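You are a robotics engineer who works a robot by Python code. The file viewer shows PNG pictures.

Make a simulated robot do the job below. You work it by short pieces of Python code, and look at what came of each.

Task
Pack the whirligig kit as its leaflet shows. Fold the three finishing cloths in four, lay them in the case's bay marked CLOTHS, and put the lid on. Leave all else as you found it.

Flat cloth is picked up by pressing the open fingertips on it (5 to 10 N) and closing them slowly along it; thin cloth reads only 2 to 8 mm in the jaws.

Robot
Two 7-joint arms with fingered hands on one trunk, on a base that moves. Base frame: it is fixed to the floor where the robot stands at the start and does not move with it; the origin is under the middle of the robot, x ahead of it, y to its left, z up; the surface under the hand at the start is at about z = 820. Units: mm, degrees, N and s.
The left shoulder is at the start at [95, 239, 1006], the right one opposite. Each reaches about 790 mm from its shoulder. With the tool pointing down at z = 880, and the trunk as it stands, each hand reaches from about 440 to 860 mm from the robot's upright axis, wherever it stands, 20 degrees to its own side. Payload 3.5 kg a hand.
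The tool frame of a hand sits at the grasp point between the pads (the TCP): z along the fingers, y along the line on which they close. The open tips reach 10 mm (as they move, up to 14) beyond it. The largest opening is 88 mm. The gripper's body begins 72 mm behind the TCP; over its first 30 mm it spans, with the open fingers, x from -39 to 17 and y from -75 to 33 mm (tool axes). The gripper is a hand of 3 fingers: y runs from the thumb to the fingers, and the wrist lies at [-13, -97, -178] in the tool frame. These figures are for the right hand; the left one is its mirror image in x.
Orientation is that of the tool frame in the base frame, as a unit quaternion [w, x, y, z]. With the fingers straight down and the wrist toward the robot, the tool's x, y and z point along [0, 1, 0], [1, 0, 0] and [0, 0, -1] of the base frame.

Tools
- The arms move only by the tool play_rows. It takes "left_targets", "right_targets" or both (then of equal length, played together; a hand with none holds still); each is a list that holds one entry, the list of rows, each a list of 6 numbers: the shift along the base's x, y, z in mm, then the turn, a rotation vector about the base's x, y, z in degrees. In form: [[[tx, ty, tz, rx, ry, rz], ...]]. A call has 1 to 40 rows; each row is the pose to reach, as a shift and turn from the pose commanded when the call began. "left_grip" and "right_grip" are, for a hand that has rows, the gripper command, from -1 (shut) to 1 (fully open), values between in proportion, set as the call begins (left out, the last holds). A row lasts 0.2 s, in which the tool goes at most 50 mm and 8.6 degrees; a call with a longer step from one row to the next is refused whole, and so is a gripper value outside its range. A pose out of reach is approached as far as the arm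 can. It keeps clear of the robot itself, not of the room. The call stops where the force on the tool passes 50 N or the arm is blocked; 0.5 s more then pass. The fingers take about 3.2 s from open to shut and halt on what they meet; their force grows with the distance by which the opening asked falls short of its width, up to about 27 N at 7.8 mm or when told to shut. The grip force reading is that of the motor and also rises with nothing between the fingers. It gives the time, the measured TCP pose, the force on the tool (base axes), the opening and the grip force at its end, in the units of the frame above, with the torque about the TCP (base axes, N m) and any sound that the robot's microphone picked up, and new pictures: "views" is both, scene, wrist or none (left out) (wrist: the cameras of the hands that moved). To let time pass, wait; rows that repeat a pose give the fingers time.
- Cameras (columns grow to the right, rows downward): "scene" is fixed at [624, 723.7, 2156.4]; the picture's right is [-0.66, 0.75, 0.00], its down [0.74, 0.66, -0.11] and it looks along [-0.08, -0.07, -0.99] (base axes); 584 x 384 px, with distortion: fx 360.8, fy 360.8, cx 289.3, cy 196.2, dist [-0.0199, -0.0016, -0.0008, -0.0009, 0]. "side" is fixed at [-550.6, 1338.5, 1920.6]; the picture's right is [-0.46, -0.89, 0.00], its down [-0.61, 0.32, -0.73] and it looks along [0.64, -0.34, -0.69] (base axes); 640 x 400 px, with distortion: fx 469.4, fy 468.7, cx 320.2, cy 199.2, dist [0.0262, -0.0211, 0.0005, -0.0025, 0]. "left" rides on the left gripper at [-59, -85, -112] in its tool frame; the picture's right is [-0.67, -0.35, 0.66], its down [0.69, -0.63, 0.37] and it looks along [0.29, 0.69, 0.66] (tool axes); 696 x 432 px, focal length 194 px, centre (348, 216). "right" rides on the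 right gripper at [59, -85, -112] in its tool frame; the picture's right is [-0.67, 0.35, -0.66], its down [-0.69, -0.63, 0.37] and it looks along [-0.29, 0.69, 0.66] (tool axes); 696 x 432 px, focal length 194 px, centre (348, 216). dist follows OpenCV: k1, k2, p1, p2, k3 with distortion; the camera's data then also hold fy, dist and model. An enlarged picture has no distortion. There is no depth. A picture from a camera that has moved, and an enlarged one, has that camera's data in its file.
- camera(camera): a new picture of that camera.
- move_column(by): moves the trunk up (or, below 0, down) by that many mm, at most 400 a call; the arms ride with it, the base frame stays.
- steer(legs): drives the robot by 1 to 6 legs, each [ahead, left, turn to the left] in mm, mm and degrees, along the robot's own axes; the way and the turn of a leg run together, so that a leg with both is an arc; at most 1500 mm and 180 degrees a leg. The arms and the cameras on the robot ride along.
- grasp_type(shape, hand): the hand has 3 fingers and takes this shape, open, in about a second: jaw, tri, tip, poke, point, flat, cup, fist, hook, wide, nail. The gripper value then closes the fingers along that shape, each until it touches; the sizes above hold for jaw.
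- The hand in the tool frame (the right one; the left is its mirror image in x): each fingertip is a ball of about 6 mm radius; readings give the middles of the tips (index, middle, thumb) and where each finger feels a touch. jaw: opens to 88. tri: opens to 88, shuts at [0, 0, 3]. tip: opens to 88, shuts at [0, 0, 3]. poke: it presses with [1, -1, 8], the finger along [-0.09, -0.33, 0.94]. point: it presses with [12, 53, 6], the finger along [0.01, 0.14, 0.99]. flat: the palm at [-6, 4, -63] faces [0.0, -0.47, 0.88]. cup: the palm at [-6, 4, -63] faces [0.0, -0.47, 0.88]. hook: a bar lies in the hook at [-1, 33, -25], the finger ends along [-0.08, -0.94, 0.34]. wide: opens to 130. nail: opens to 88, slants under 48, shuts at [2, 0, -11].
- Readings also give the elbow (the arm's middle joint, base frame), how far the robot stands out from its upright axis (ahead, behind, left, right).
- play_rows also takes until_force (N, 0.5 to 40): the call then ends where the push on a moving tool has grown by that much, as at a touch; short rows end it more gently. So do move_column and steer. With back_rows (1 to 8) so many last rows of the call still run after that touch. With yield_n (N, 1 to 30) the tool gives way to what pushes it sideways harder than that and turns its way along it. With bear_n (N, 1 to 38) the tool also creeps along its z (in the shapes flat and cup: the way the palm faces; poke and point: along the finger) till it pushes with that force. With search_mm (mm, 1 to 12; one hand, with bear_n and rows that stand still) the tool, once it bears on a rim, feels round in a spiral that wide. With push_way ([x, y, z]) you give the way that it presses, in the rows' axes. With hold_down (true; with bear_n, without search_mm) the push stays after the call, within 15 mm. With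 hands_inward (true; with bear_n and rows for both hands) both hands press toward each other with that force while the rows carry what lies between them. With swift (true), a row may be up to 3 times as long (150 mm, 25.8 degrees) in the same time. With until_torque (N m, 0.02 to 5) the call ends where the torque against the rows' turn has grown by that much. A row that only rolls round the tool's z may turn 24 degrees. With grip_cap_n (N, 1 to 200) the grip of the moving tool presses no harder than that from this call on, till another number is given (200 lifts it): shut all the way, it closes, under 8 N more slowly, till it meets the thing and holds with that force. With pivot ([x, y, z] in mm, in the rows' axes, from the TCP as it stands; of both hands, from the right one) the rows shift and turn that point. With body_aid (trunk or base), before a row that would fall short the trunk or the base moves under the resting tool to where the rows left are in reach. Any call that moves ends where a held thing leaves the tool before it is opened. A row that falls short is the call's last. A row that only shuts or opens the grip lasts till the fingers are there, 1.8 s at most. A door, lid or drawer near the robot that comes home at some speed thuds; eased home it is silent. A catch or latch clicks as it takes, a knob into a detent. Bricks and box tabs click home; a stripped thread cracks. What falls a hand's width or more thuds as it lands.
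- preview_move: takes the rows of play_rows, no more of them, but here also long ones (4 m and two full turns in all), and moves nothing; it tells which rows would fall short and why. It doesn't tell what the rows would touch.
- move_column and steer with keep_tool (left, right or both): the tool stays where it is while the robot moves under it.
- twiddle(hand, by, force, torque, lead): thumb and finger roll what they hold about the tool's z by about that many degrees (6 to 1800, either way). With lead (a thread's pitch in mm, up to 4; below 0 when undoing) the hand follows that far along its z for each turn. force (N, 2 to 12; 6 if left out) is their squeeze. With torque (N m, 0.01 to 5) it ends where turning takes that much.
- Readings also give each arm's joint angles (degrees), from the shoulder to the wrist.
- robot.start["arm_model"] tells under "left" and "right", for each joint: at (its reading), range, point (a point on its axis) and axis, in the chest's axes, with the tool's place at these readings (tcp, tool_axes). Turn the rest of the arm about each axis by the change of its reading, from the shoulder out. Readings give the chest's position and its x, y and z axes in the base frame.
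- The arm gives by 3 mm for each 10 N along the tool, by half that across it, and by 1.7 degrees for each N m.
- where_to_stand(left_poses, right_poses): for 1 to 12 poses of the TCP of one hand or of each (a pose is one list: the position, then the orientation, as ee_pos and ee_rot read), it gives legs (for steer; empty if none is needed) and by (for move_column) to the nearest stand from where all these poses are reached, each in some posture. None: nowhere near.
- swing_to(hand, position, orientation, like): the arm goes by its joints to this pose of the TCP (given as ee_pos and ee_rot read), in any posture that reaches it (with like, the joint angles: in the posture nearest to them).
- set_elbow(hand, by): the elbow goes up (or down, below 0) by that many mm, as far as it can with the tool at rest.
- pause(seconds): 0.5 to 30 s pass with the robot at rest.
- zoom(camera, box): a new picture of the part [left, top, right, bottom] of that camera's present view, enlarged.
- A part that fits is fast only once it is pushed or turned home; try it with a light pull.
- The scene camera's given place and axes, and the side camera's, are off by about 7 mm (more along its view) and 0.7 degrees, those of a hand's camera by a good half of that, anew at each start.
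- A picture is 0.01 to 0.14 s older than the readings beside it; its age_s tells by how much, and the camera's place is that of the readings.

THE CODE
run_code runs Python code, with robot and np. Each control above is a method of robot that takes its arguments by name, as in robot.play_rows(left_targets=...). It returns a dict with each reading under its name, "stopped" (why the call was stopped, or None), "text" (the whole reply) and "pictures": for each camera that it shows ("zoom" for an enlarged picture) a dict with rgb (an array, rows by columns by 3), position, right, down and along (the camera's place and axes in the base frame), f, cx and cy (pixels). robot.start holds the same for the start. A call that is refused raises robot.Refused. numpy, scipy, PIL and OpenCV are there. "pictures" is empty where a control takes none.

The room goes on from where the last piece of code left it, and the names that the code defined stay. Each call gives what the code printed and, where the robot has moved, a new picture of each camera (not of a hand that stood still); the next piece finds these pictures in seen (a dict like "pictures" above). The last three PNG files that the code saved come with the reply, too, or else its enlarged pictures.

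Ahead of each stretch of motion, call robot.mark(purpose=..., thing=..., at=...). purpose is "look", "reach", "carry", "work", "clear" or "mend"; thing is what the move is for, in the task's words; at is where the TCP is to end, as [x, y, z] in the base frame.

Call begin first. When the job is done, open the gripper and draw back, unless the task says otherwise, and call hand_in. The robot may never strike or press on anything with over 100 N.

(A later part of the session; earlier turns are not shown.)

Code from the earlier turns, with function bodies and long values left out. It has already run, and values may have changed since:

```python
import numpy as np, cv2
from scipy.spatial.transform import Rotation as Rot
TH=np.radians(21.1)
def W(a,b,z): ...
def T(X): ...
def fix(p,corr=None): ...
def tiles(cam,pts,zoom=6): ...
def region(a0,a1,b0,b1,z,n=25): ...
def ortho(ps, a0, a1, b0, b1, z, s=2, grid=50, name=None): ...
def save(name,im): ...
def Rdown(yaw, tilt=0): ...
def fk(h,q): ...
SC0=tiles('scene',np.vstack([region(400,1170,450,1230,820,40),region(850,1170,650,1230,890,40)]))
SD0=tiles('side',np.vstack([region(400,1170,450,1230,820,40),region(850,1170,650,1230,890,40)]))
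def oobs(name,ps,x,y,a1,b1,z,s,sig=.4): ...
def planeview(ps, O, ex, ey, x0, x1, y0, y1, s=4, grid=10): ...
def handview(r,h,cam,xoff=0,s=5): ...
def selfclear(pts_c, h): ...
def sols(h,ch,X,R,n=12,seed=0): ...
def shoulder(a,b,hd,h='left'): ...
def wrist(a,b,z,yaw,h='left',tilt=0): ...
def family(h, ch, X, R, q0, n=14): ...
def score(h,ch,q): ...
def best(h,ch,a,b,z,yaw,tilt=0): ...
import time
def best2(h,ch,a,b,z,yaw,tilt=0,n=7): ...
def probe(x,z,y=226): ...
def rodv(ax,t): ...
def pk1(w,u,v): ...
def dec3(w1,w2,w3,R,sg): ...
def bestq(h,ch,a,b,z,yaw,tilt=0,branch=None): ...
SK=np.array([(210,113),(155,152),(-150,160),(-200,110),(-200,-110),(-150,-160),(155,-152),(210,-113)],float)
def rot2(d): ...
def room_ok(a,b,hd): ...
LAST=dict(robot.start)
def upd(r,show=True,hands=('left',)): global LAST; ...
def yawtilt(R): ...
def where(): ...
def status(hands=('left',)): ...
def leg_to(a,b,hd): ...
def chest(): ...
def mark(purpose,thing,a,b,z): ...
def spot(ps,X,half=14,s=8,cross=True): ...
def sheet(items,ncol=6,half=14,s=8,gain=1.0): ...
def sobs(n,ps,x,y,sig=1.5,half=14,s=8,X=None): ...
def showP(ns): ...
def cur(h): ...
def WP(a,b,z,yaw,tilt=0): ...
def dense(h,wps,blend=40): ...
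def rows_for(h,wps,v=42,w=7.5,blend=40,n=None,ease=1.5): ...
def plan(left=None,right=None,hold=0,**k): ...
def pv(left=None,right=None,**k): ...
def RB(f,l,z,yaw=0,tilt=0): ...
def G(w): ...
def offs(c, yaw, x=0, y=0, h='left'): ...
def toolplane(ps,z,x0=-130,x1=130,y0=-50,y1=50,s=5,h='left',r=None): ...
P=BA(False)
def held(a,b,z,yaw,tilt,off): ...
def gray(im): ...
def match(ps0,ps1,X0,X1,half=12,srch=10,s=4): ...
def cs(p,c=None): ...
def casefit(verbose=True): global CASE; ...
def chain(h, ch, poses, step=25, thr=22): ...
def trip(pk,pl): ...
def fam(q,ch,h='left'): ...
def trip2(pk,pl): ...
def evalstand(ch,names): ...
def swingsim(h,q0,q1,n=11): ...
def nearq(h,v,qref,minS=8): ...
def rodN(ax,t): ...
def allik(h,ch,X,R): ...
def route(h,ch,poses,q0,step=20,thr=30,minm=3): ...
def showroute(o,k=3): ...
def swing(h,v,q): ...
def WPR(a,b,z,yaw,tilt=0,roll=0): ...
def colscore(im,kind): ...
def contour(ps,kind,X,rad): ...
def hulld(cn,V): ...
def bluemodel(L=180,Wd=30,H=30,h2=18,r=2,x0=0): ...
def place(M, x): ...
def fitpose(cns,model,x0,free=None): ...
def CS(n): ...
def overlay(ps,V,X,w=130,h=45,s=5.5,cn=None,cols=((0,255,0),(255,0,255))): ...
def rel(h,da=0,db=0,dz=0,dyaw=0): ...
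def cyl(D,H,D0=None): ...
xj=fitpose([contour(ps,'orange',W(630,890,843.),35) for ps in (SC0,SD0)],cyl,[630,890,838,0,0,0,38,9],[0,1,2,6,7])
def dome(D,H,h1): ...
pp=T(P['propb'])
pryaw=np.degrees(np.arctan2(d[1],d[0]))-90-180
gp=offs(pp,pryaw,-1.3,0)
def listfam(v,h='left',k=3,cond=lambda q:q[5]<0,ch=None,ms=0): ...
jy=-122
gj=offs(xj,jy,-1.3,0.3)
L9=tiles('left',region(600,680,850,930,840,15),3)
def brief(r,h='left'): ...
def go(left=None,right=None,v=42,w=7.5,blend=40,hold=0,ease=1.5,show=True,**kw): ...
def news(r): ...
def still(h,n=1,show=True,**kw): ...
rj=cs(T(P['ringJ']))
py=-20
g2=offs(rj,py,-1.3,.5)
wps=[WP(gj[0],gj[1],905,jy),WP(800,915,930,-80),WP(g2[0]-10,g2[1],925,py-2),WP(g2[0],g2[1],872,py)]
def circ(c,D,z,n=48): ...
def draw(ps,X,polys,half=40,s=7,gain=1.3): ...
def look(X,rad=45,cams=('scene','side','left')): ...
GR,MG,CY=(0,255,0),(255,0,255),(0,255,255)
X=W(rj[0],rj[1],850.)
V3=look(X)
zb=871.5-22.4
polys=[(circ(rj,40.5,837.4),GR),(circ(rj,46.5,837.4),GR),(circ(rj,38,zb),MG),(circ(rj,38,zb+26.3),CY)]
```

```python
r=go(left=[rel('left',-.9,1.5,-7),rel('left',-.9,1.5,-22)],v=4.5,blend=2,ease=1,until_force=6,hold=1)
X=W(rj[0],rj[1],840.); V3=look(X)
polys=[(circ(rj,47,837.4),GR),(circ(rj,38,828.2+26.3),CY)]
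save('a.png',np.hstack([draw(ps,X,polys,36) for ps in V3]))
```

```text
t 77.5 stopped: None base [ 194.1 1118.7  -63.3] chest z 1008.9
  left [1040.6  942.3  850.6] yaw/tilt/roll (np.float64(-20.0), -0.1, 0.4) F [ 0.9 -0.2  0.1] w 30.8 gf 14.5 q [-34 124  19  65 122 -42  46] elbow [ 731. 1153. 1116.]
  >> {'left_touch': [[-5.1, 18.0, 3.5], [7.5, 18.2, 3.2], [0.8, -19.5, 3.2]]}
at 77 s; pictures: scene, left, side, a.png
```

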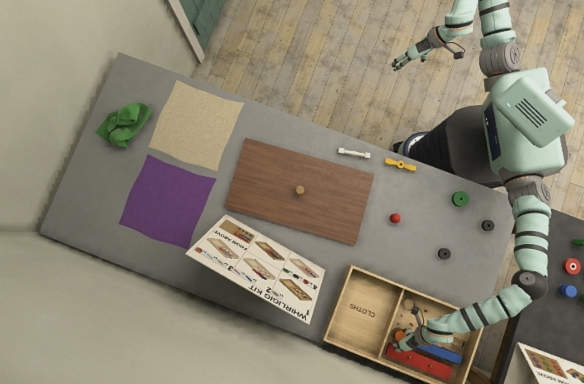

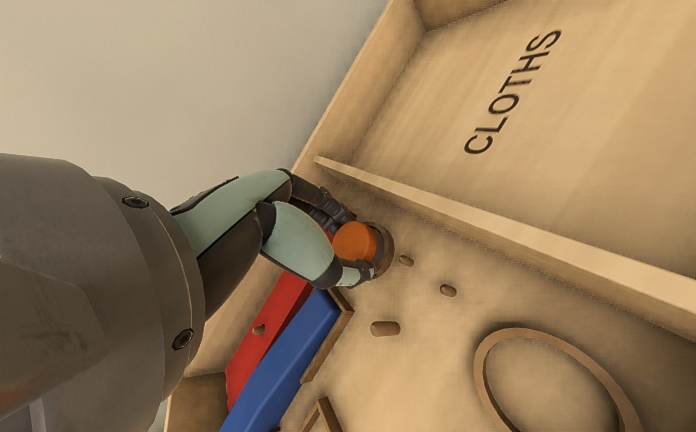

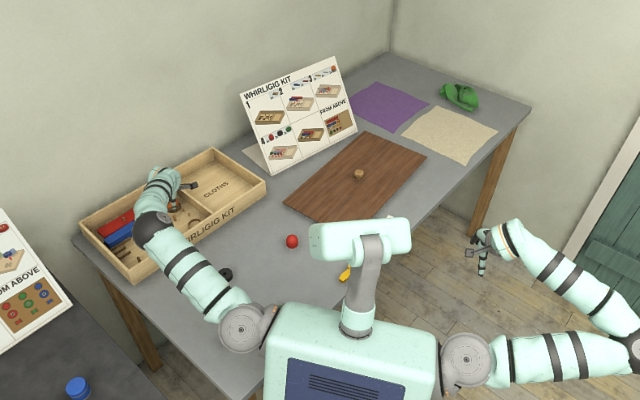

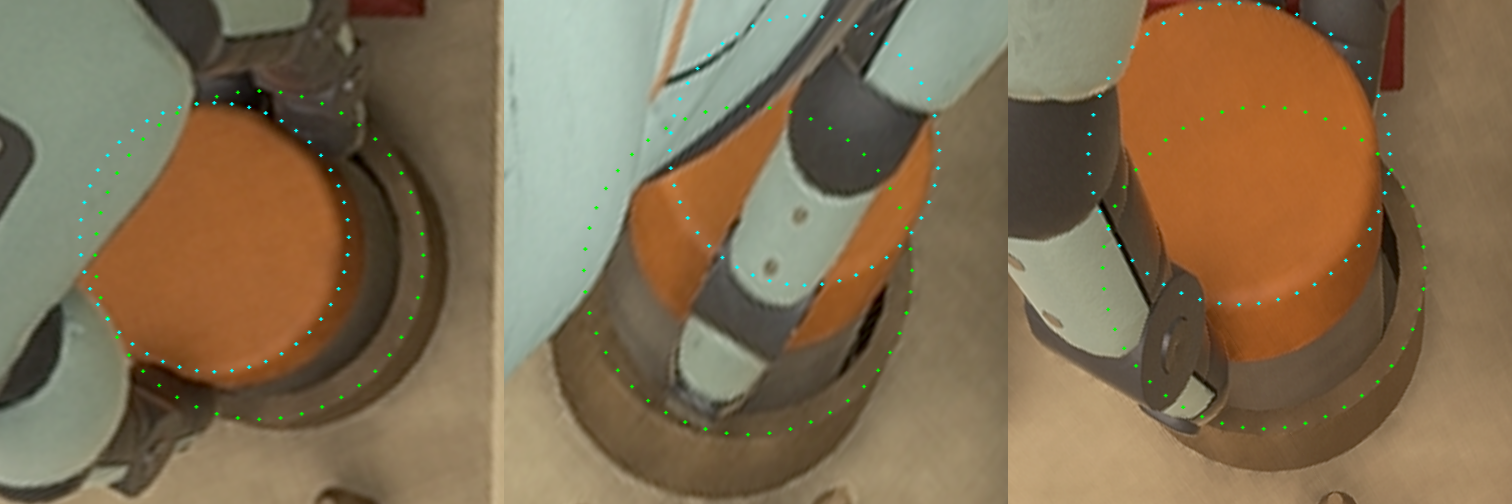

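```python
mark('clear','orange-capped jar',950,945,990)
r=still('left',1,left_grip=G(46),show=False)
r=go(left=[rel('left',0,0,50),WP(900,930,945,-15)],v=38)
mark('reach','yellow propeller',452,746,834)
c0=chest()
r=upd(robot.move_column(by=50),hands=('left','right')); news(r)
def chestrel():
    x,y,hd=LAST['robot x, y, heading']; Rz=Rot.from_euler('z',hd,degrees=True).as_matrix(); cp,cR=chest()
    return Rz.T@(cp-[x,y,0]),Rz.T@cR
cp_,cR_=chestrel(); print(cp_,np.degrees(np.arcsin(-cR_[2,0])),r['trunk travel left (down, up)'])
```

```text
t 80.6 stopped: None base [ 194.1 1118.7  -63.3] chest z 1008.5
  left [899.8 929.5 945.3] yaw/tilt/roll (np.float64(-14.9), 0.2, -0.1) F [-2.  -2.3 -1.3] w 45.9 gf 0.2 q [  -6   98   42  103  102 -106   96] elbow [ 735. 1237. 1047.]
t 81.8 stopped: None base [ 194.  1118.9  -63.3] chest z 1066.9
  left [899.3 929.  994.4] yaw/tilt/roll (np.float64(-14.9), 0.2, -0.2) F [ 1.6 -0.7 -0.6] w 45.9 gf 0.0 q [ -2 106  24 100 101 -93  94] elbow [ 722. 1243. 1143.]
  right [ 163.2  622.8 1050.9] yaw/tilt/roll (np.float64(-53.1), 0.0, 0.0) F [-1.2 -0.3  0.4] w 87.6 gf 0.1 q [  89  102  -41  134 -113   91 -155] elbow [-185.  729. 1165.]
[  44.9    0.1 1066.9] 14.164660446870046 [-150.0, 304.0]
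at 82 s; pictures: scene, right, left, side
```

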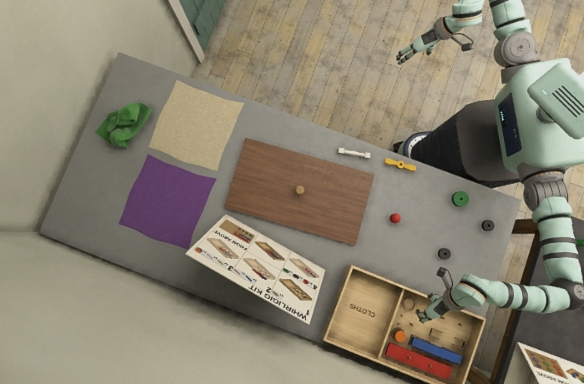

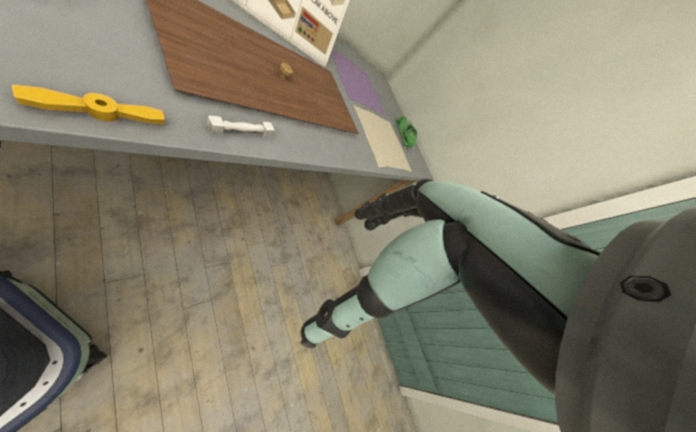

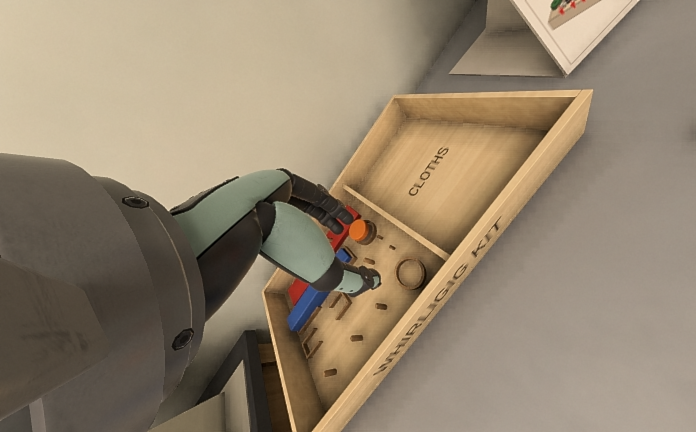

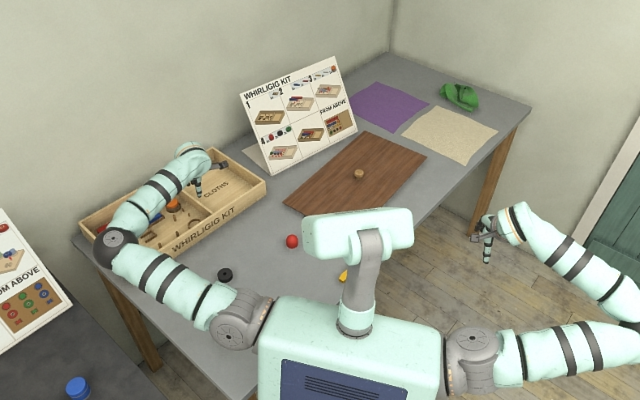

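```python
def chest_at(a,b,hd,by=0):
    th=np.radians(max(19.07-.098*by,0)); Rz=Rot.from_euler('z',hd+np.degrees(TH),degrees=True).as_matrix()
    return W(a,b,0.)+Rz@np.array([-30+306*np.sin(th),1,719.5+by+306*np.cos(th)]), Rz@Rot.from_euler('y',th).as_matrix()
def sc_o(ch,a,b,z,yaw,h='left'):
    Q,S,E=allik(h,ch,W(a,b,z),Rdown(yaw))
    if len(Q)==0: return -99
    S=np.minimum(S,(E[:,2]-930)/2); k=(Q[:,5]<0)&(Q[:,4]>-20)&(Q[:,1]>15)&(Q[:,6]>-70)&(Q[:,0]<110)&(Q[:,2]>-60)
    return S[k].max() if k.any() else -99
PT=dict(prop=([(452,746,834,y) for y in(5,)],[(990,972,880,0)]),spin=([(473,568,833,10)],[(990,1110,880,0)]),
 knob=([(650,794,840,y) for y in(-60,-30,0)],[(927,942,880,y) for y in(-45,45)]),w1=([(708,1008,833,y) for y in(-90,-45,0)],[(927,1007,880,0)]),
 w2=([(551,1129,833,y) for y in(-120,-80,-40,0)],[(928,1069,880,0)]),green=([(494,999,833,y) for y in(-150,-120,-80,-40,0)],[(929,1140,880,y) for y in(-45,30)]))
RES={}; t0=time.time()
for by in (120,200,260):
  for hd in [-75,-60,-45,-30]:
    amax=392-(SK@rot2(hd).T)[:,0].max()
    for a0 in [amax,amax-50]:
        for b0 in range(700,1201,75):
            if not room_ok(a0,b0,hd): continue
            ch=chest_at(a0,b0,hd,by); r=[]
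            for n,(pk,pl) in PT.items():
                s2=max(sc_o(ch,*v) for v in pl); r.append(min(s2,max(sc_o(ch,*v) for v in pk)) if s2>0 else -99)
            RES[(round(a0),b0,hd,by)]=np.array(r)
print(time.time()-t0,list(PT))
for idx in [[0],[1],[0,1],[0,1,2,3],[2,3,4],[4,5],[2,3,4,5],[0,1,2,3,4,5]]:
    print([list(PT)[i] for i in idx])
    for k in sorted(RES,key=lambda k:-RES[k][idx].min())[:3]: print('   ',k,RES[k].round().astype(int))
```

```text
25.968974113464355 ['prop', 'spin', 'knob', 'w1', 'w2', 'green']
['prop']
    (155, 850, -75, 260) [ 14 -99  40  34 -26   4]
    (155, 775, -75, 260) [ 10 -99  22  38 -12  -9]
    (183, 850, -60, 260) [ 10 -99  55  42  -6  17]
['spin']
    (155, 925, -75, 260) [ 5 -5 56 35 -2 14]
    (155, 1000, -75, 200) [-99  -5  53  32   1  22]
    (205, 700, -75, 120) [-99 -99 -14  19 -22 -17]
['prop', 'spin']
    (155, 925, -75, 260) [ 5 -5 56 35 -2 14]
    (205, 700, -75, 120) [-99 -99 -14  19 -22 -17]
    (205, 775, -75, 120) [-99 -99 -20   6 -99 -12]
['prop', 'spin', 'knob', 'w1']
    (155, 925, -75, 260) [ 5 -5 56 35 -2 14]
    (205, 700, -75, 120) [-99 -99 -14  19 -22 -17]
    (205, 775, -75, 120) [-99 -99 -20   6 -99 -12]
['knob', 'w1', 'w2']
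    (114, 1000, -45, 120) [-99 -99  37  57  35  34]
    (183, 1075, -60, 260) [-99 -99  45  67  33  60]
    (164, 925, -45, 200) [-99 -99  41  60  33  45]
['w2', 'green']
    (164, 1075, -45, 200) [-99 -99 -99  40  52  53]
    (133, 1150, -60, 200) [-99 -99 -99  33  50  50]
    (164, 1000, -45, 260) [-99 -99 -99  40  48  45]
['knob', 'w1', 'w2', 'green']
    (114, 1000, -45, 120) [-99 -99  37  57  35  34]
    (183, 1075, -60, 260) [-99 -99  45  67  33  60]
    (164, 925, -45, 200) [-99 -99  41  60  33  45]
['prop', 'spin', 'knob', 'w1', 'w2', 'green']
    (155, 925, -75, 260) [ 5 -5 56 35 -2 14]
    (205, 700, -75, 120) [-99 -99 -14  19 -22 -17]
    (205, 775, -75, 120) [-99 -99 -20   6 -99 -12]
at 82 s; pictures: none, as the robot has not moved
```

```python
PT['prop']=([(452,746,834,-175)],[(990,972,890,0)]); PT['spin']=([(473,568,833,-170)],[(990,1110,890,0)])
PT['knob']=([(650,794,840,y) for y in(-120,-90,-60,-30,0)],[(927,942,880,y) for y in(-45,)]); PT['w1']=([(708,1008,833,y) for y in(-90,-45,0)],[(927,1007,880,0)])
def sc_o(ch,a,b,z,yaw,h='left'):
    Q,S,E=allik(h,ch,W(a,b,z),Rdown(yaw))
    if len(Q)==0: return -99
    S=np.minimum(S,(E[:,2]-910)/2); k=(Q[:,5]<0)&(Q[:,4]>-20)&(Q[:,1]>15)&(Q[:,6]>-90)&(Q[:,0]<110)&(Q[:,2]>-70)
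    return S[k].max() if k.any() else -99
RES={}
for by in (120,160,200):
  for hd in [-70,-60,-50,-40]:
    amax=392-(SK@rot2(hd).T)[:,0].max()
    for a0 in [amax,amax-30]:
        for b0 in range(850,1151,50):
            if not room_ok(a0,b0,hd): continue
            ch=chest_at(a0,b0,hd,by); r=[]
            for n,(pk,pl) in PT.items():
                s2=max(sc_o(ch,*v) for v in pl); r.append(min(s2,max(sc_o(ch,*v) for v in pk)) if s2>0 else -99)
            RES[(round(a0),b0,hd,by)]=np.array(r)
for idx in [[0,1],[0,1,2,3],[0,1,2,3,4,5]]:
    print([list(PT)[i] for i in idx])
    for k in sorted(RES,key=lambda k:-RES[k][idx].min())[:6]: print('   ',k,RES[k].round().astype(int))
```

```text
['prop', 'spin']
    (196, 950, -70, 200) [59 53 52 33 -1 17]
    (166, 950, -70, 200) [55 52 57 35  1 21]
    (183, 900, -60, 200) [56 50 60 38 12 26]
    (166, 1000, -70, 160) [50 51 56 32  5 13]
    (166, 950, -70, 160) [49 49 50 30 -2 12]
    (183, 950, -60, 160) [51 48 60 34 13 11]
['prop', 'spin', 'knob', 'w1']
    (170, 950, -50, 120) [43 42 53 42 25  6]
    (170, 900, -50, 160) [48 45 58 42 25 21]
    (140, 900, -50, 120) [40 41 53 41 22 17]
    (140, 950, -50, 120) [40 41 61 46 27 17]
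    (183, 950, -60, 200) [54 40 66 40 16 27]
    (170, 850, -50, 160) [47 43 53 40 22 23]
['prop', 'spin', 'knob', 'w1', 'w2', 'green']
    (170, 900, -50, 200) [39 36 56 50 27 36]
    (140, 900, -50, 160) [35 27 52 46 28 31]
    (170, 850, -50, 200) [41 26 55 44 25 30]
    (153, 950, -60, 200) [41 32 57 42 24 35]
    (170, 850, -50, 160) [47 43 53 40 22 23]
    (170, 950, -50, 160) [47 32 67 47 29 21]
at 82 s; pictures: none, as the robot has not moved
```

```python
leg=leg_to(160,912,-52); print(leg)
r=upd(robot.steer(legs=[leg]),hands=()); news(r)
print('skirt',(SK@rot2(where()[2]).T)[:,0].max()+where()[0])
if (SK@rot2(where()[2]).T)[:,0].max()+where()[0]<392:
    r=upd(robot.move_column(by=130),hands=('left','right')); news(r)
cp_,cR_=chestrel(); print(cp_,np.degrees(np.arcsin(-cR_[2,0])),r['trunk travel left (down, up)'])
p0=T(LAST['left_ee_pos']); y0=yawtilt(cur('left')[1])[0]
showroute(route('left',chest(),[(*p0,y0),(640,800,970,-100),(gp[0]+10,gp[1],890,pryaw),(gp[0],gp[1],834,pryaw)],LAST['left_joint angles']),5)
```

```text
[156.83058591965872, -139.64681517256517, 11.300000000000004]
t 84.1 stopped: None base [164.5 911.  -51.6] chest z 1066.9
skirt 383.4711009711558
t 86.2 stopped: None base [164.5 911.2 -51.6] chest z 1203.6
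  left [ 893.9  865.5 1124.3] yaw/tilt/roll (np.float64(-3.6), 0.1, -0.1) F [-0.8  0.2 -1.7] w 45.9 gf 0.0 q [-28 137  12  87 114 -55  81] elbow [ 604. 1083. 1389.]
  right [ 231.8  419.9 1180.3] yaw/tilt/roll (np.float64(-41.8), -0.2, -0.0) F [ 0.3  1.8 -0.1] w 87.6 gf 0.1 q [  79   90  -45  126 -121   93 -158] elbow [-128.  468. 1288.]
[  -4.8    1.7 1203.6] 4.887127156982035 [-280.0, 175.0]
   [ 894.  866. 1124.   -4.] [-31. 136.  15.  86. 114. -56.  81.] [ 606. 1082. 1384.]
   [ 841.  852. 1092.  -24.] [-20. 130.   6. 101. 104. -45.  70.] [ 603. 1119. 1377.]
   [ 788.  838. 1060.  -44.] [-14. 120.   5. 111.  97. -41.  55.] [ 611. 1156. 1342.]
   [ 735.  825. 1028.  -64.] [  2.  93.   2. 118.  96. -62.  38.] [ 630. 1194. 1214.]
   [682. 811. 996. -84.] [  4.  77.   3. 122. 100. -73.  20.] [ 626. 1187. 1134.]
   [ 630.  797.  966. -104.] [  9.  74.  -6. 123. 106. -72.   2.] [ 630. 1172. 1116.]
   [ 581.  782.  943. -125.] [ 18.  71. -18. 123. 113. -75. -13.] [ 640. 1141. 1103.]
   [ 531.  768.  921. -146.] [ 28.  66. -33. 121. 117. -80. -26.] [ 651. 1097. 1091.]
   [ 481.  753.  899. -167.] [ 39.  58. -46. 118. 121. -86. -36.] [ 655. 1040. 1079.]
   [ 452.  747.  834. -175.] [ 40.  51. -57. 111. 114. -83. -46.] [ 640. 1013. 1050.]
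  lowest elbow 1050
at 86 s; pictures: scene, right, left, side
```

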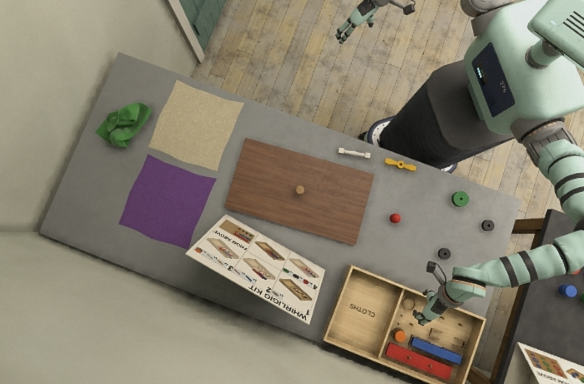

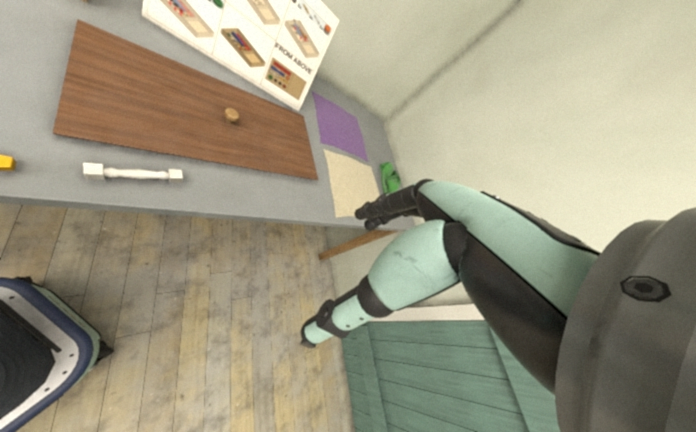

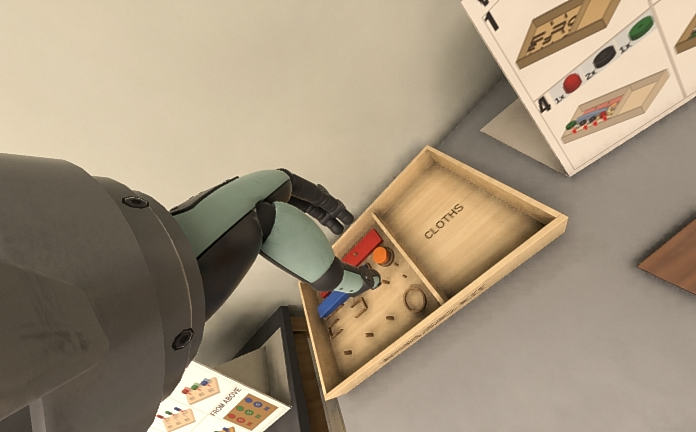

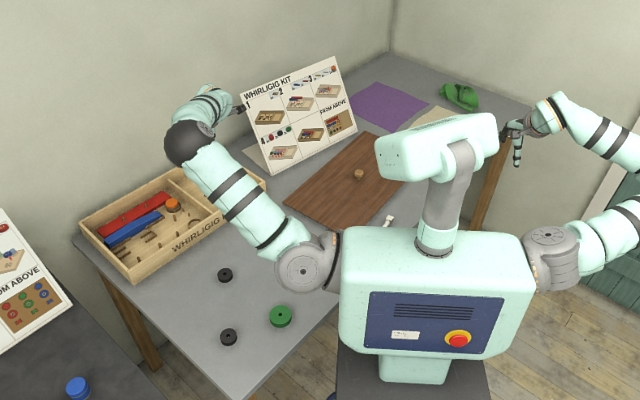

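```python
mark('reach','yellow propeller',gp[0],gp[1],834)
wps=[WP(660,805,985,-100),WP(gp[0]+12,gp[1]+3,910,pryaw+3),WP(gp[0],gp[1],868,pryaw)]
rr=pv(left=wps+[WP(gp[0],gp[1],834,pryaw)])
if 'every row' in rr['text']:
    r=go(left=wps,left_grip=G(42),w=8.2)
    V3=look(P['propb'],70,('left',))
    save('a.png',np.hstack([draw(V3[0],P['propb'],[(circ(pp,10,838.5,16),GR),(circ(pp,28,838.5),GR),([P['prL'],P['prR']],MG)],70,6)]))
```

```text
26 rows: left hand would fall short: row 20, 21, 22, 23, 24, 25, 26 (row 20: joint 1, 5 at its end (1 is at the shoulder); short by 11.0 mm and 4.0 degrees; another posture of the arm reaches the last pose; with body_aid the robot looks for a place from which the rows are in reach)
at 86 s; pictures: scene, side
```

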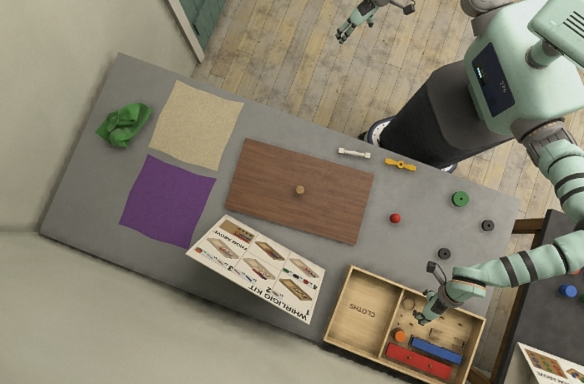

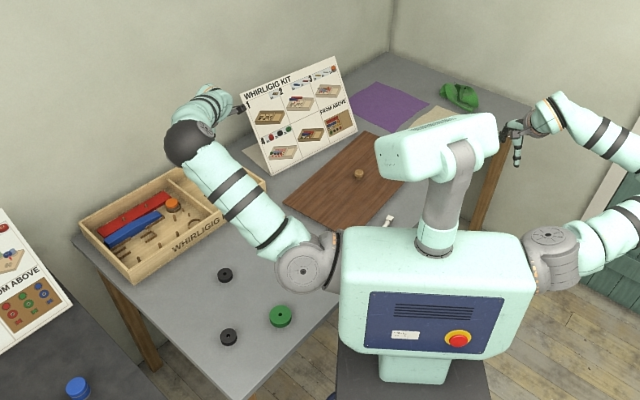

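```python
q0=np.array(LAST['left_joint angles'])
v=(gp[0]+3,gp[1],905,pryaw); q1,s=nearq('left',v,np.array([45,52,-50,113,122,-90,-35]),10); print(q1.round(),s); swingsim('left',q0,q1,9)
```

```text
[ 44.  55. -51. 119. 123. -89. -36.] 41.094298447392816
  0.0 [ 891.  867. 1127.] lowest 1118 elbow [ 603. 1083. 1389.] toolz [ 0. -0. -1.]
  0.1 [ 877.  928. 1092.] lowest 1078 elbow [ 607. 1132. 1364.] toolz [-0.1  0.1 -1. ]
  0.2 [ 846.  957. 1041.] lowest 1021 elbow [ 614. 1169. 1325.] toolz [-0.2  0.2 -1. ]
  0.4 [802. 954. 986.] lowest 962 elbow [ 623. 1188. 1277.] toolz [-0.3  0.3 -0.9]
  0.5 [747. 926. 939.] lowest 913 elbow [ 634. 1187. 1224.] toolz [-0.3  0.3 -0.9]
  0.6 [683. 880. 906.] lowest 883 elbow [ 645. 1166. 1174.] toolz [-0.2  0.4 -0.9]
  0.8 [611. 828. 891.] lowest 873 elbow [ 654. 1128. 1130.] toolz [-0.1  0.3 -0.9]
  0.9 [535. 781. 892.] lowest 880 elbow [ 659. 1074. 1098.] toolz [-0.   0.2 -1. ]
  1.0 [455. 747. 905.] lowest 896 elbow [ 656. 1011. 1080.] toolz [ 0. -0. -1.]
at 86 s; pictures: none, as the robot has not moved
```

```python
v=(gp[0]+2,gp[1],925,pryaw); q1,s=nearq('left',v,np.array([45,52,-50,113,122,-90,-35]),10)
r=swing('left',v,q1)
rr=pv(left=[WP(gp[0],gp[1],834,pryaw)])
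V3=look(P['propb'],70,('left',))
save('a.png',np.hstack([draw(V3[0],P['propb'],[(circ(pp,10,838.5,16),GR),(circ(pp,28,838.5),GR),([P['prL'],P['prR']],MG)],70,6)]))
save('b.png',np.hstack([draw(ps,P['propb'],[(circ(pp,10,838.5,16),GR),(circ(pp,28,838.5),GR),(circ(pp,28,820.3),MG)],70,5.5) for ps in (SC0,SD0)]))
```

```text
t 89.3 stopped: None base [164.4 911.1 -51.6] chest z 1204.2
  left [453.7 747.2 925.5] yaw/tilt/roll (np.float64(-175.2), 0.1, -0.1) F [-1.  -1.5 -1.2] w 45.9 gf 0.1 q [ 47  57 -51 121 125 -89 -34] elbow [ 662. 1008. 1094.]
4 rows: every row is in reach
at 89 s; pictures: scene, left, side, a.png, b.png
```

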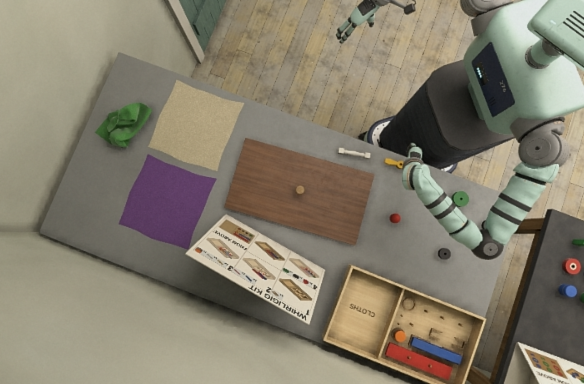

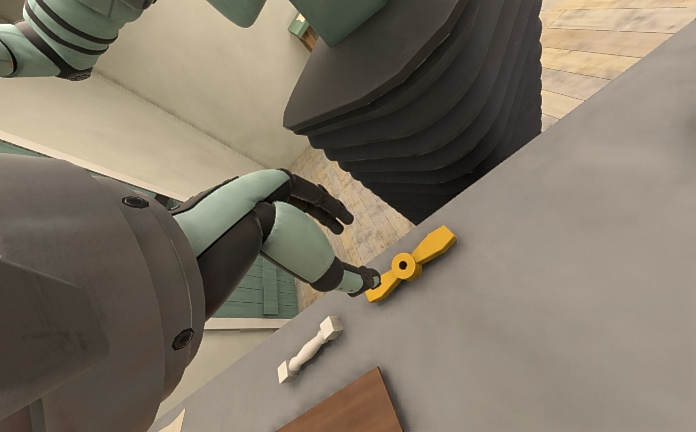

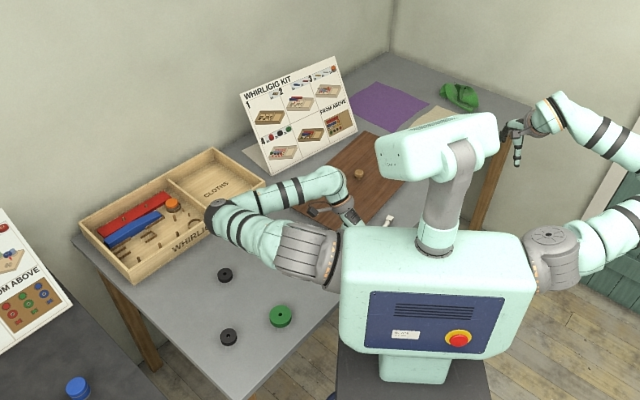

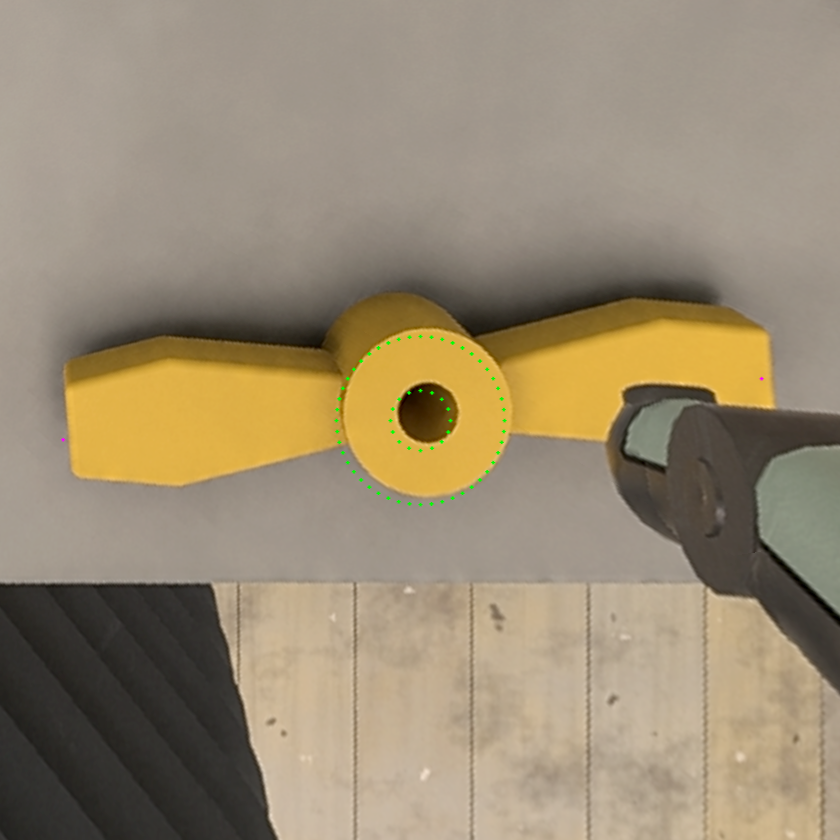

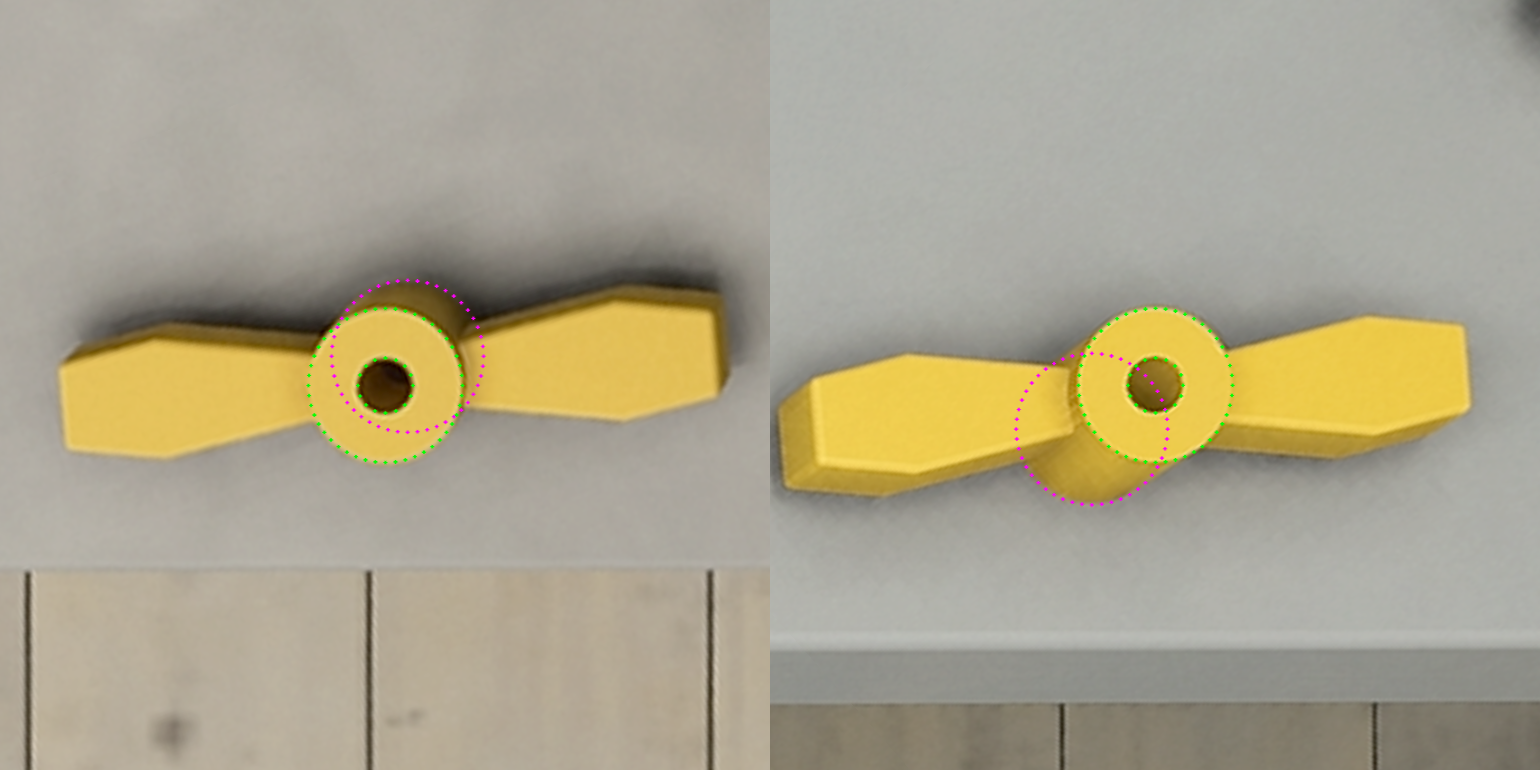

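```python
gp=offs(pp[:2]+[1,-1],pryaw,-1.8,0.3)
r=go(left=[WP(gp[0],gp[1],860,pryaw),WP(gp[0],gp[1],833.5,pryaw)],v=24,blend=10,left_grip=G(40))
r=still('left',1,left_grip=-1,grip_cap_n=15)
Lp=look(P['propb'],70,('left',))[0]; imp0=toolplane(Lp,-5,-70,70,-30,30,8)
pg=cs(T(P['pegP'])); pA,pB=cs(T(P['pinA'])),cs(T(P['pinB'])); d=pg-(pA+pB)/2; pyw=np.degrees(np.arctan2(d[1],d[0]))-90; print(pg,pyw)
g2=offs(pg,pyw,-1.8,.5)
wps=[WP(gp[0]+5,gp[1],905,pryaw+3),WP(720,840,935,-95),WP(g2[0]-15,g2[1]-3,925,pyw-4),WP(g2[0],g2[1],877,pyw)]
rr=pv(left=wps+[WP(g2[0],g2[1],842,pyw)],w=8.2)
mark('carry','yellow propeller',g2[0],g2[1],842)
if 'every row' in rr['text']:
    r=go(left=wps,w=8.2,v=40,hold=1)
    V3=look(W(pg[0],pg[1],865.),70)
    save('a.png',np.vstack([imp0,toolplane(V3[2],-5,-70,70,-30,30,8)]))
```

```text
t 90.8 stopped: None base [164.4 911.1 -51.6] chest z 1204.2
  left [452.3 747.2 832.9] yaw/tilt/roll (np.float64(-175.2), -0.0, -0.2) F [ 1.   0.  -1.8] w 40.6 gf 0.0 q [ 38  50 -55 111 114 -85 -44] elbow [ 636. 1016. 1043.]
t 92.5 stopped: None base [164.4 911.1 -51.6] chest z 1204.2
  left [452.4 747.2 832.8] yaw/tilt/roll (np.float64(-175.2), -0.1, -0.1) F [ 0.6  0.3 -1.6] w 22.4 gf 11.0 q [ 38  50 -55 111 114 -85 -44] elbow [ 636. 1016. 1043.]
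  >> {'left_touch': [[-4.1, 12.8, 2.5], [7.5, 12.9, 3.6], [0.2, -12.4, 1.3]]}
[989.6 972.7 853.9] -1.237974327525336
25 rows: every row is in reach
t 98.8 stopped: None base [164.4 911.1 -51.6] chest z 1204.2
  left [989.8 971.1 877.4] yaw/tilt/roll (np.float64(-1.1), -0.1, 0.3) F [ 0.4  0.2 -0.4] w 20.7 gf 10.4 q [ 28  78 -37  62  72 -53  67] elbow [ 658. 1130. 1144.]
  >> {'left_touch': [[-2.8, 12.1, 3.4], [7.2, 11.5, 3.4], [-1.0, -13.6, 2.1]]}
at 99 s; pictures: scene, left, side, a.png
```

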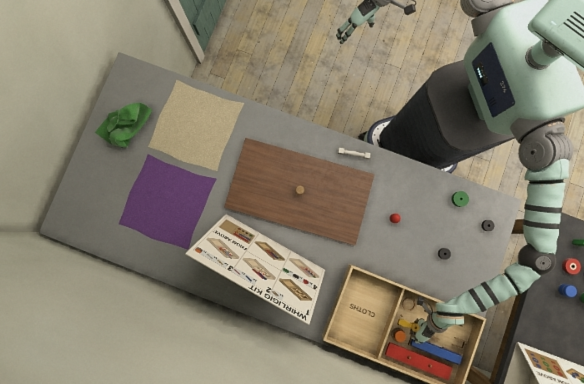

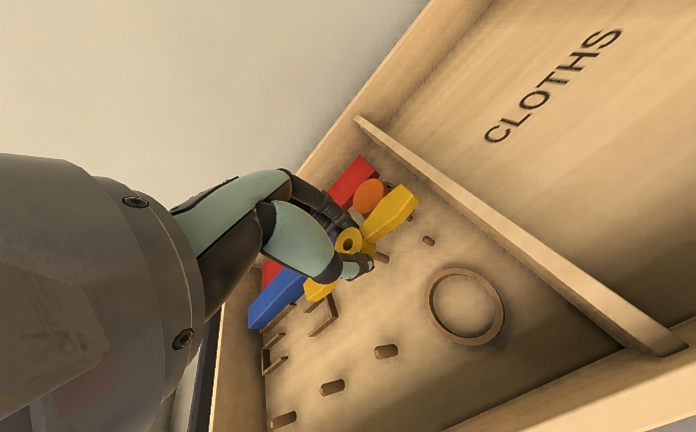

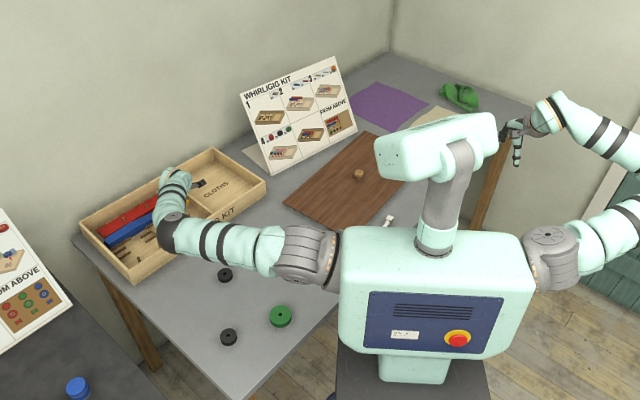

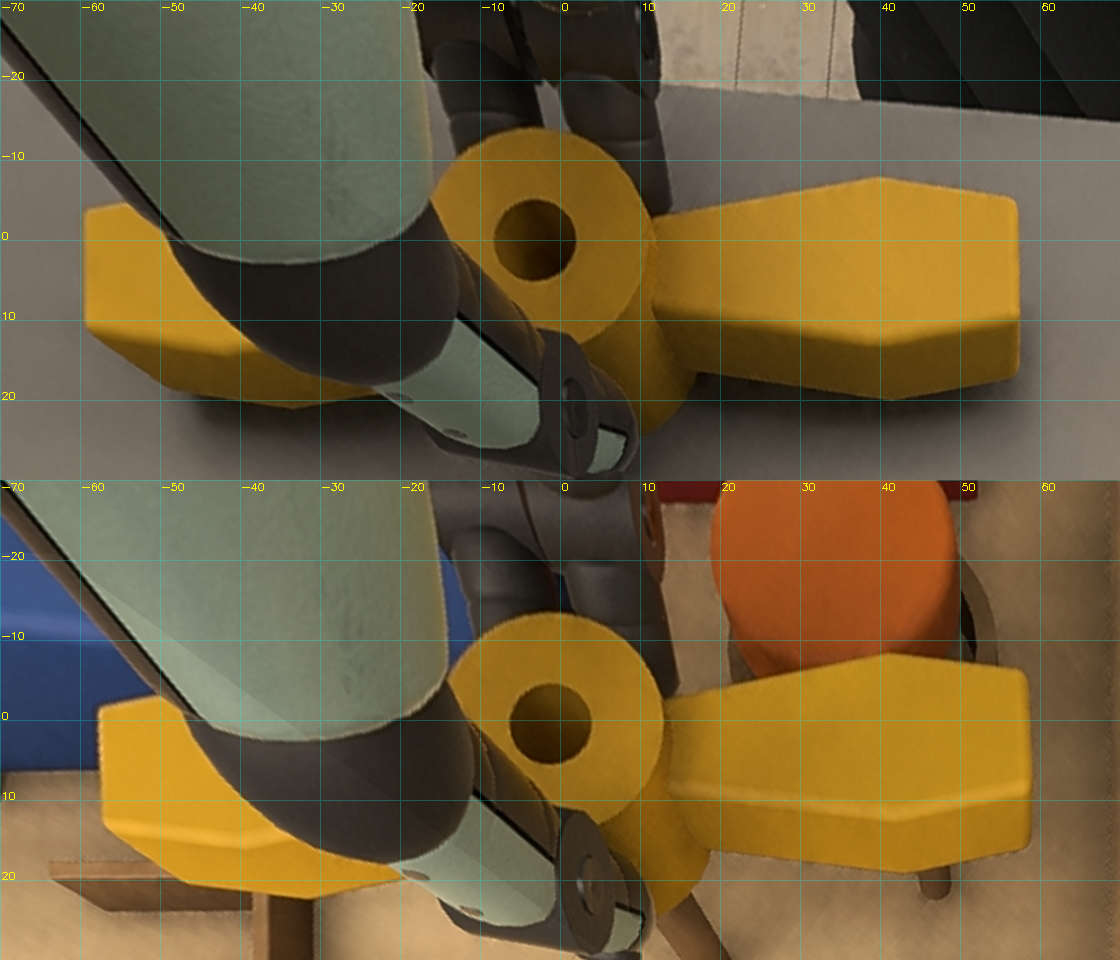

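```python
X0,R0=cur('left'); hole=T(X0+R0.apply([.9,-1,-5.6])); print(hole,pg)
bl=[X0+R0.apply(p_) for p_ in [[60,-3.2,-1],[-58,1.2,-1]]]
polys=[(circ(hole,10,hole[2],16),CY),(circ(hole,28,hole[2]),CY),(bl,MG),(circ(pg,8,828.2,16),GR),(circ(pg,4,853.9,8),GR),(circ(pA,6,828.2,12),GR),(circ(pB,6,828.2,12),GR),(circ(pB,3,841.5,8),GR)]
save('a.png',np.hstack([draw(ps,W(pg[0],pg[1]-10,850.),polys,55,7) for ps in (V3[0],V3[2])]))
save('b.png',sheet([(n,V3[2],CS(n)) for n in ['baseP','pinB','crS1','peg2']],4,gain=1.3))
```

```text
[988.9 972.  883. ] [989.6 972.7 853.9]
at 99 s; pictures: a.png, b.png
```

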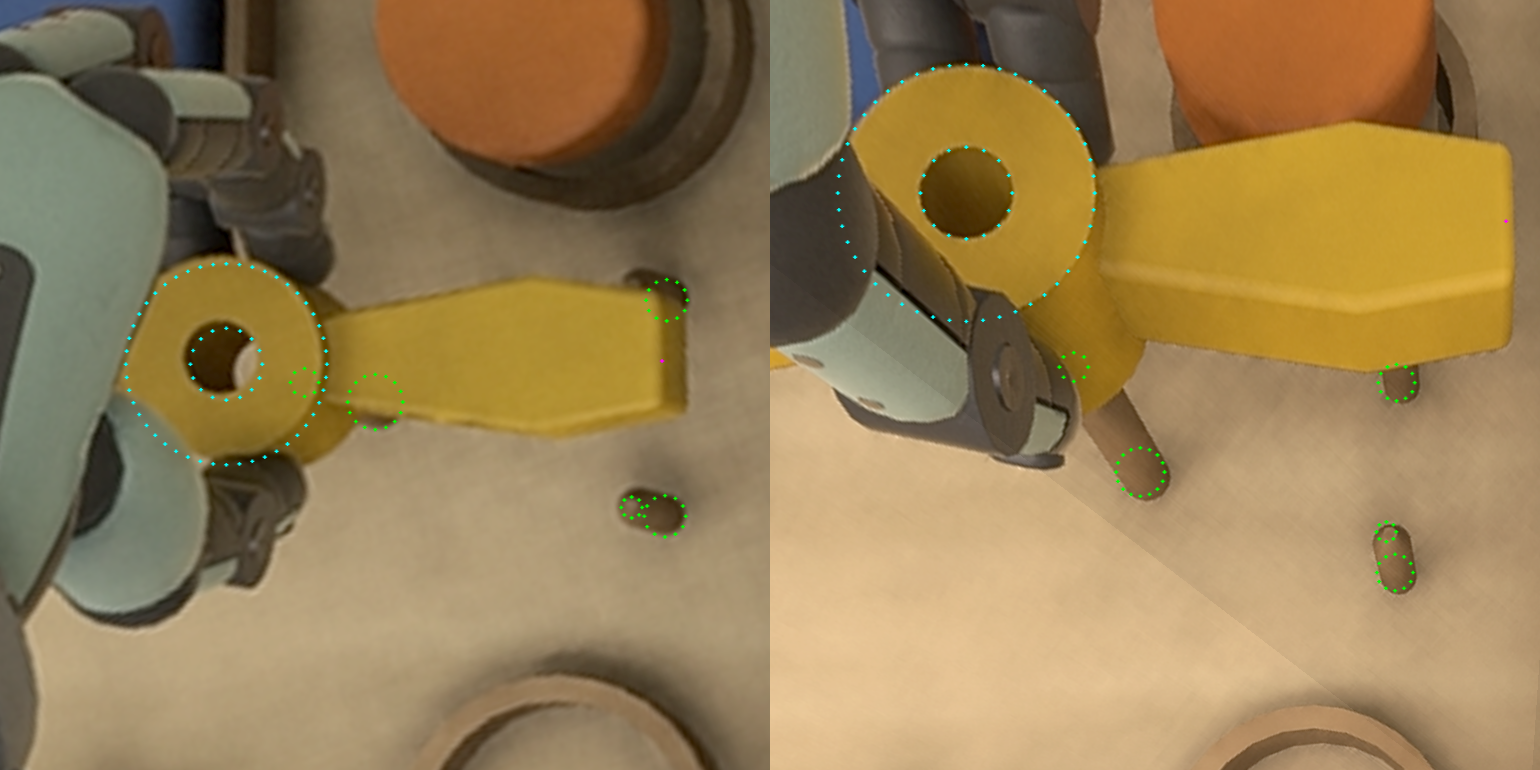

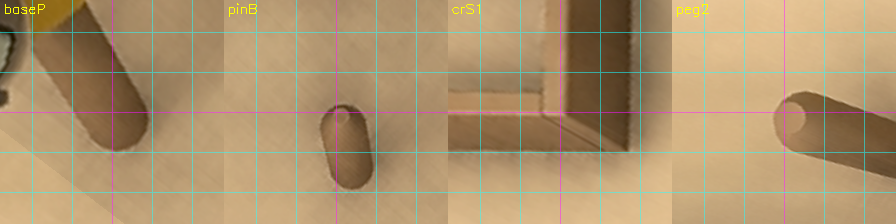

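```python
mark('work','yellow propeller',990,971,841)
r=go(left=[rel('left',0,0,-8,-2.2),rel('left',0,0,-37.3,-2.2)],v=5,blend=2,ease=1,until_force=6,hold=1)
V3=look(W(pg[0],pg[1],838.),70)
save('a.png',np.hstack([draw(ps,W(pg[0],pg[1]-5,842.),[(circ(pg,28,846.3),CY)],70,5.5) for ps in (V3[0],V3[2])]))
```

```text
t 101.1 stopped: None base [164.4 911.1 -51.6] chest z 1204.2
  left [989.4 970.8 840.6] yaw/tilt/roll (np.float64(-3.0), 0.0, 0.0) F [-0.5 -0.7  1.3] w 20.2 gf 10.8 q [ 28  73 -37  56  69 -47  62] elbow [ 656. 1119. 1121.]
  >> {'left_touch': [[-2.7, 11.4, 2.6], [7.0, 11.9, 3.0], [-0.4, -13.7, 2.1]]}
at 101 s; pictures: scene, left, side, a.png
```

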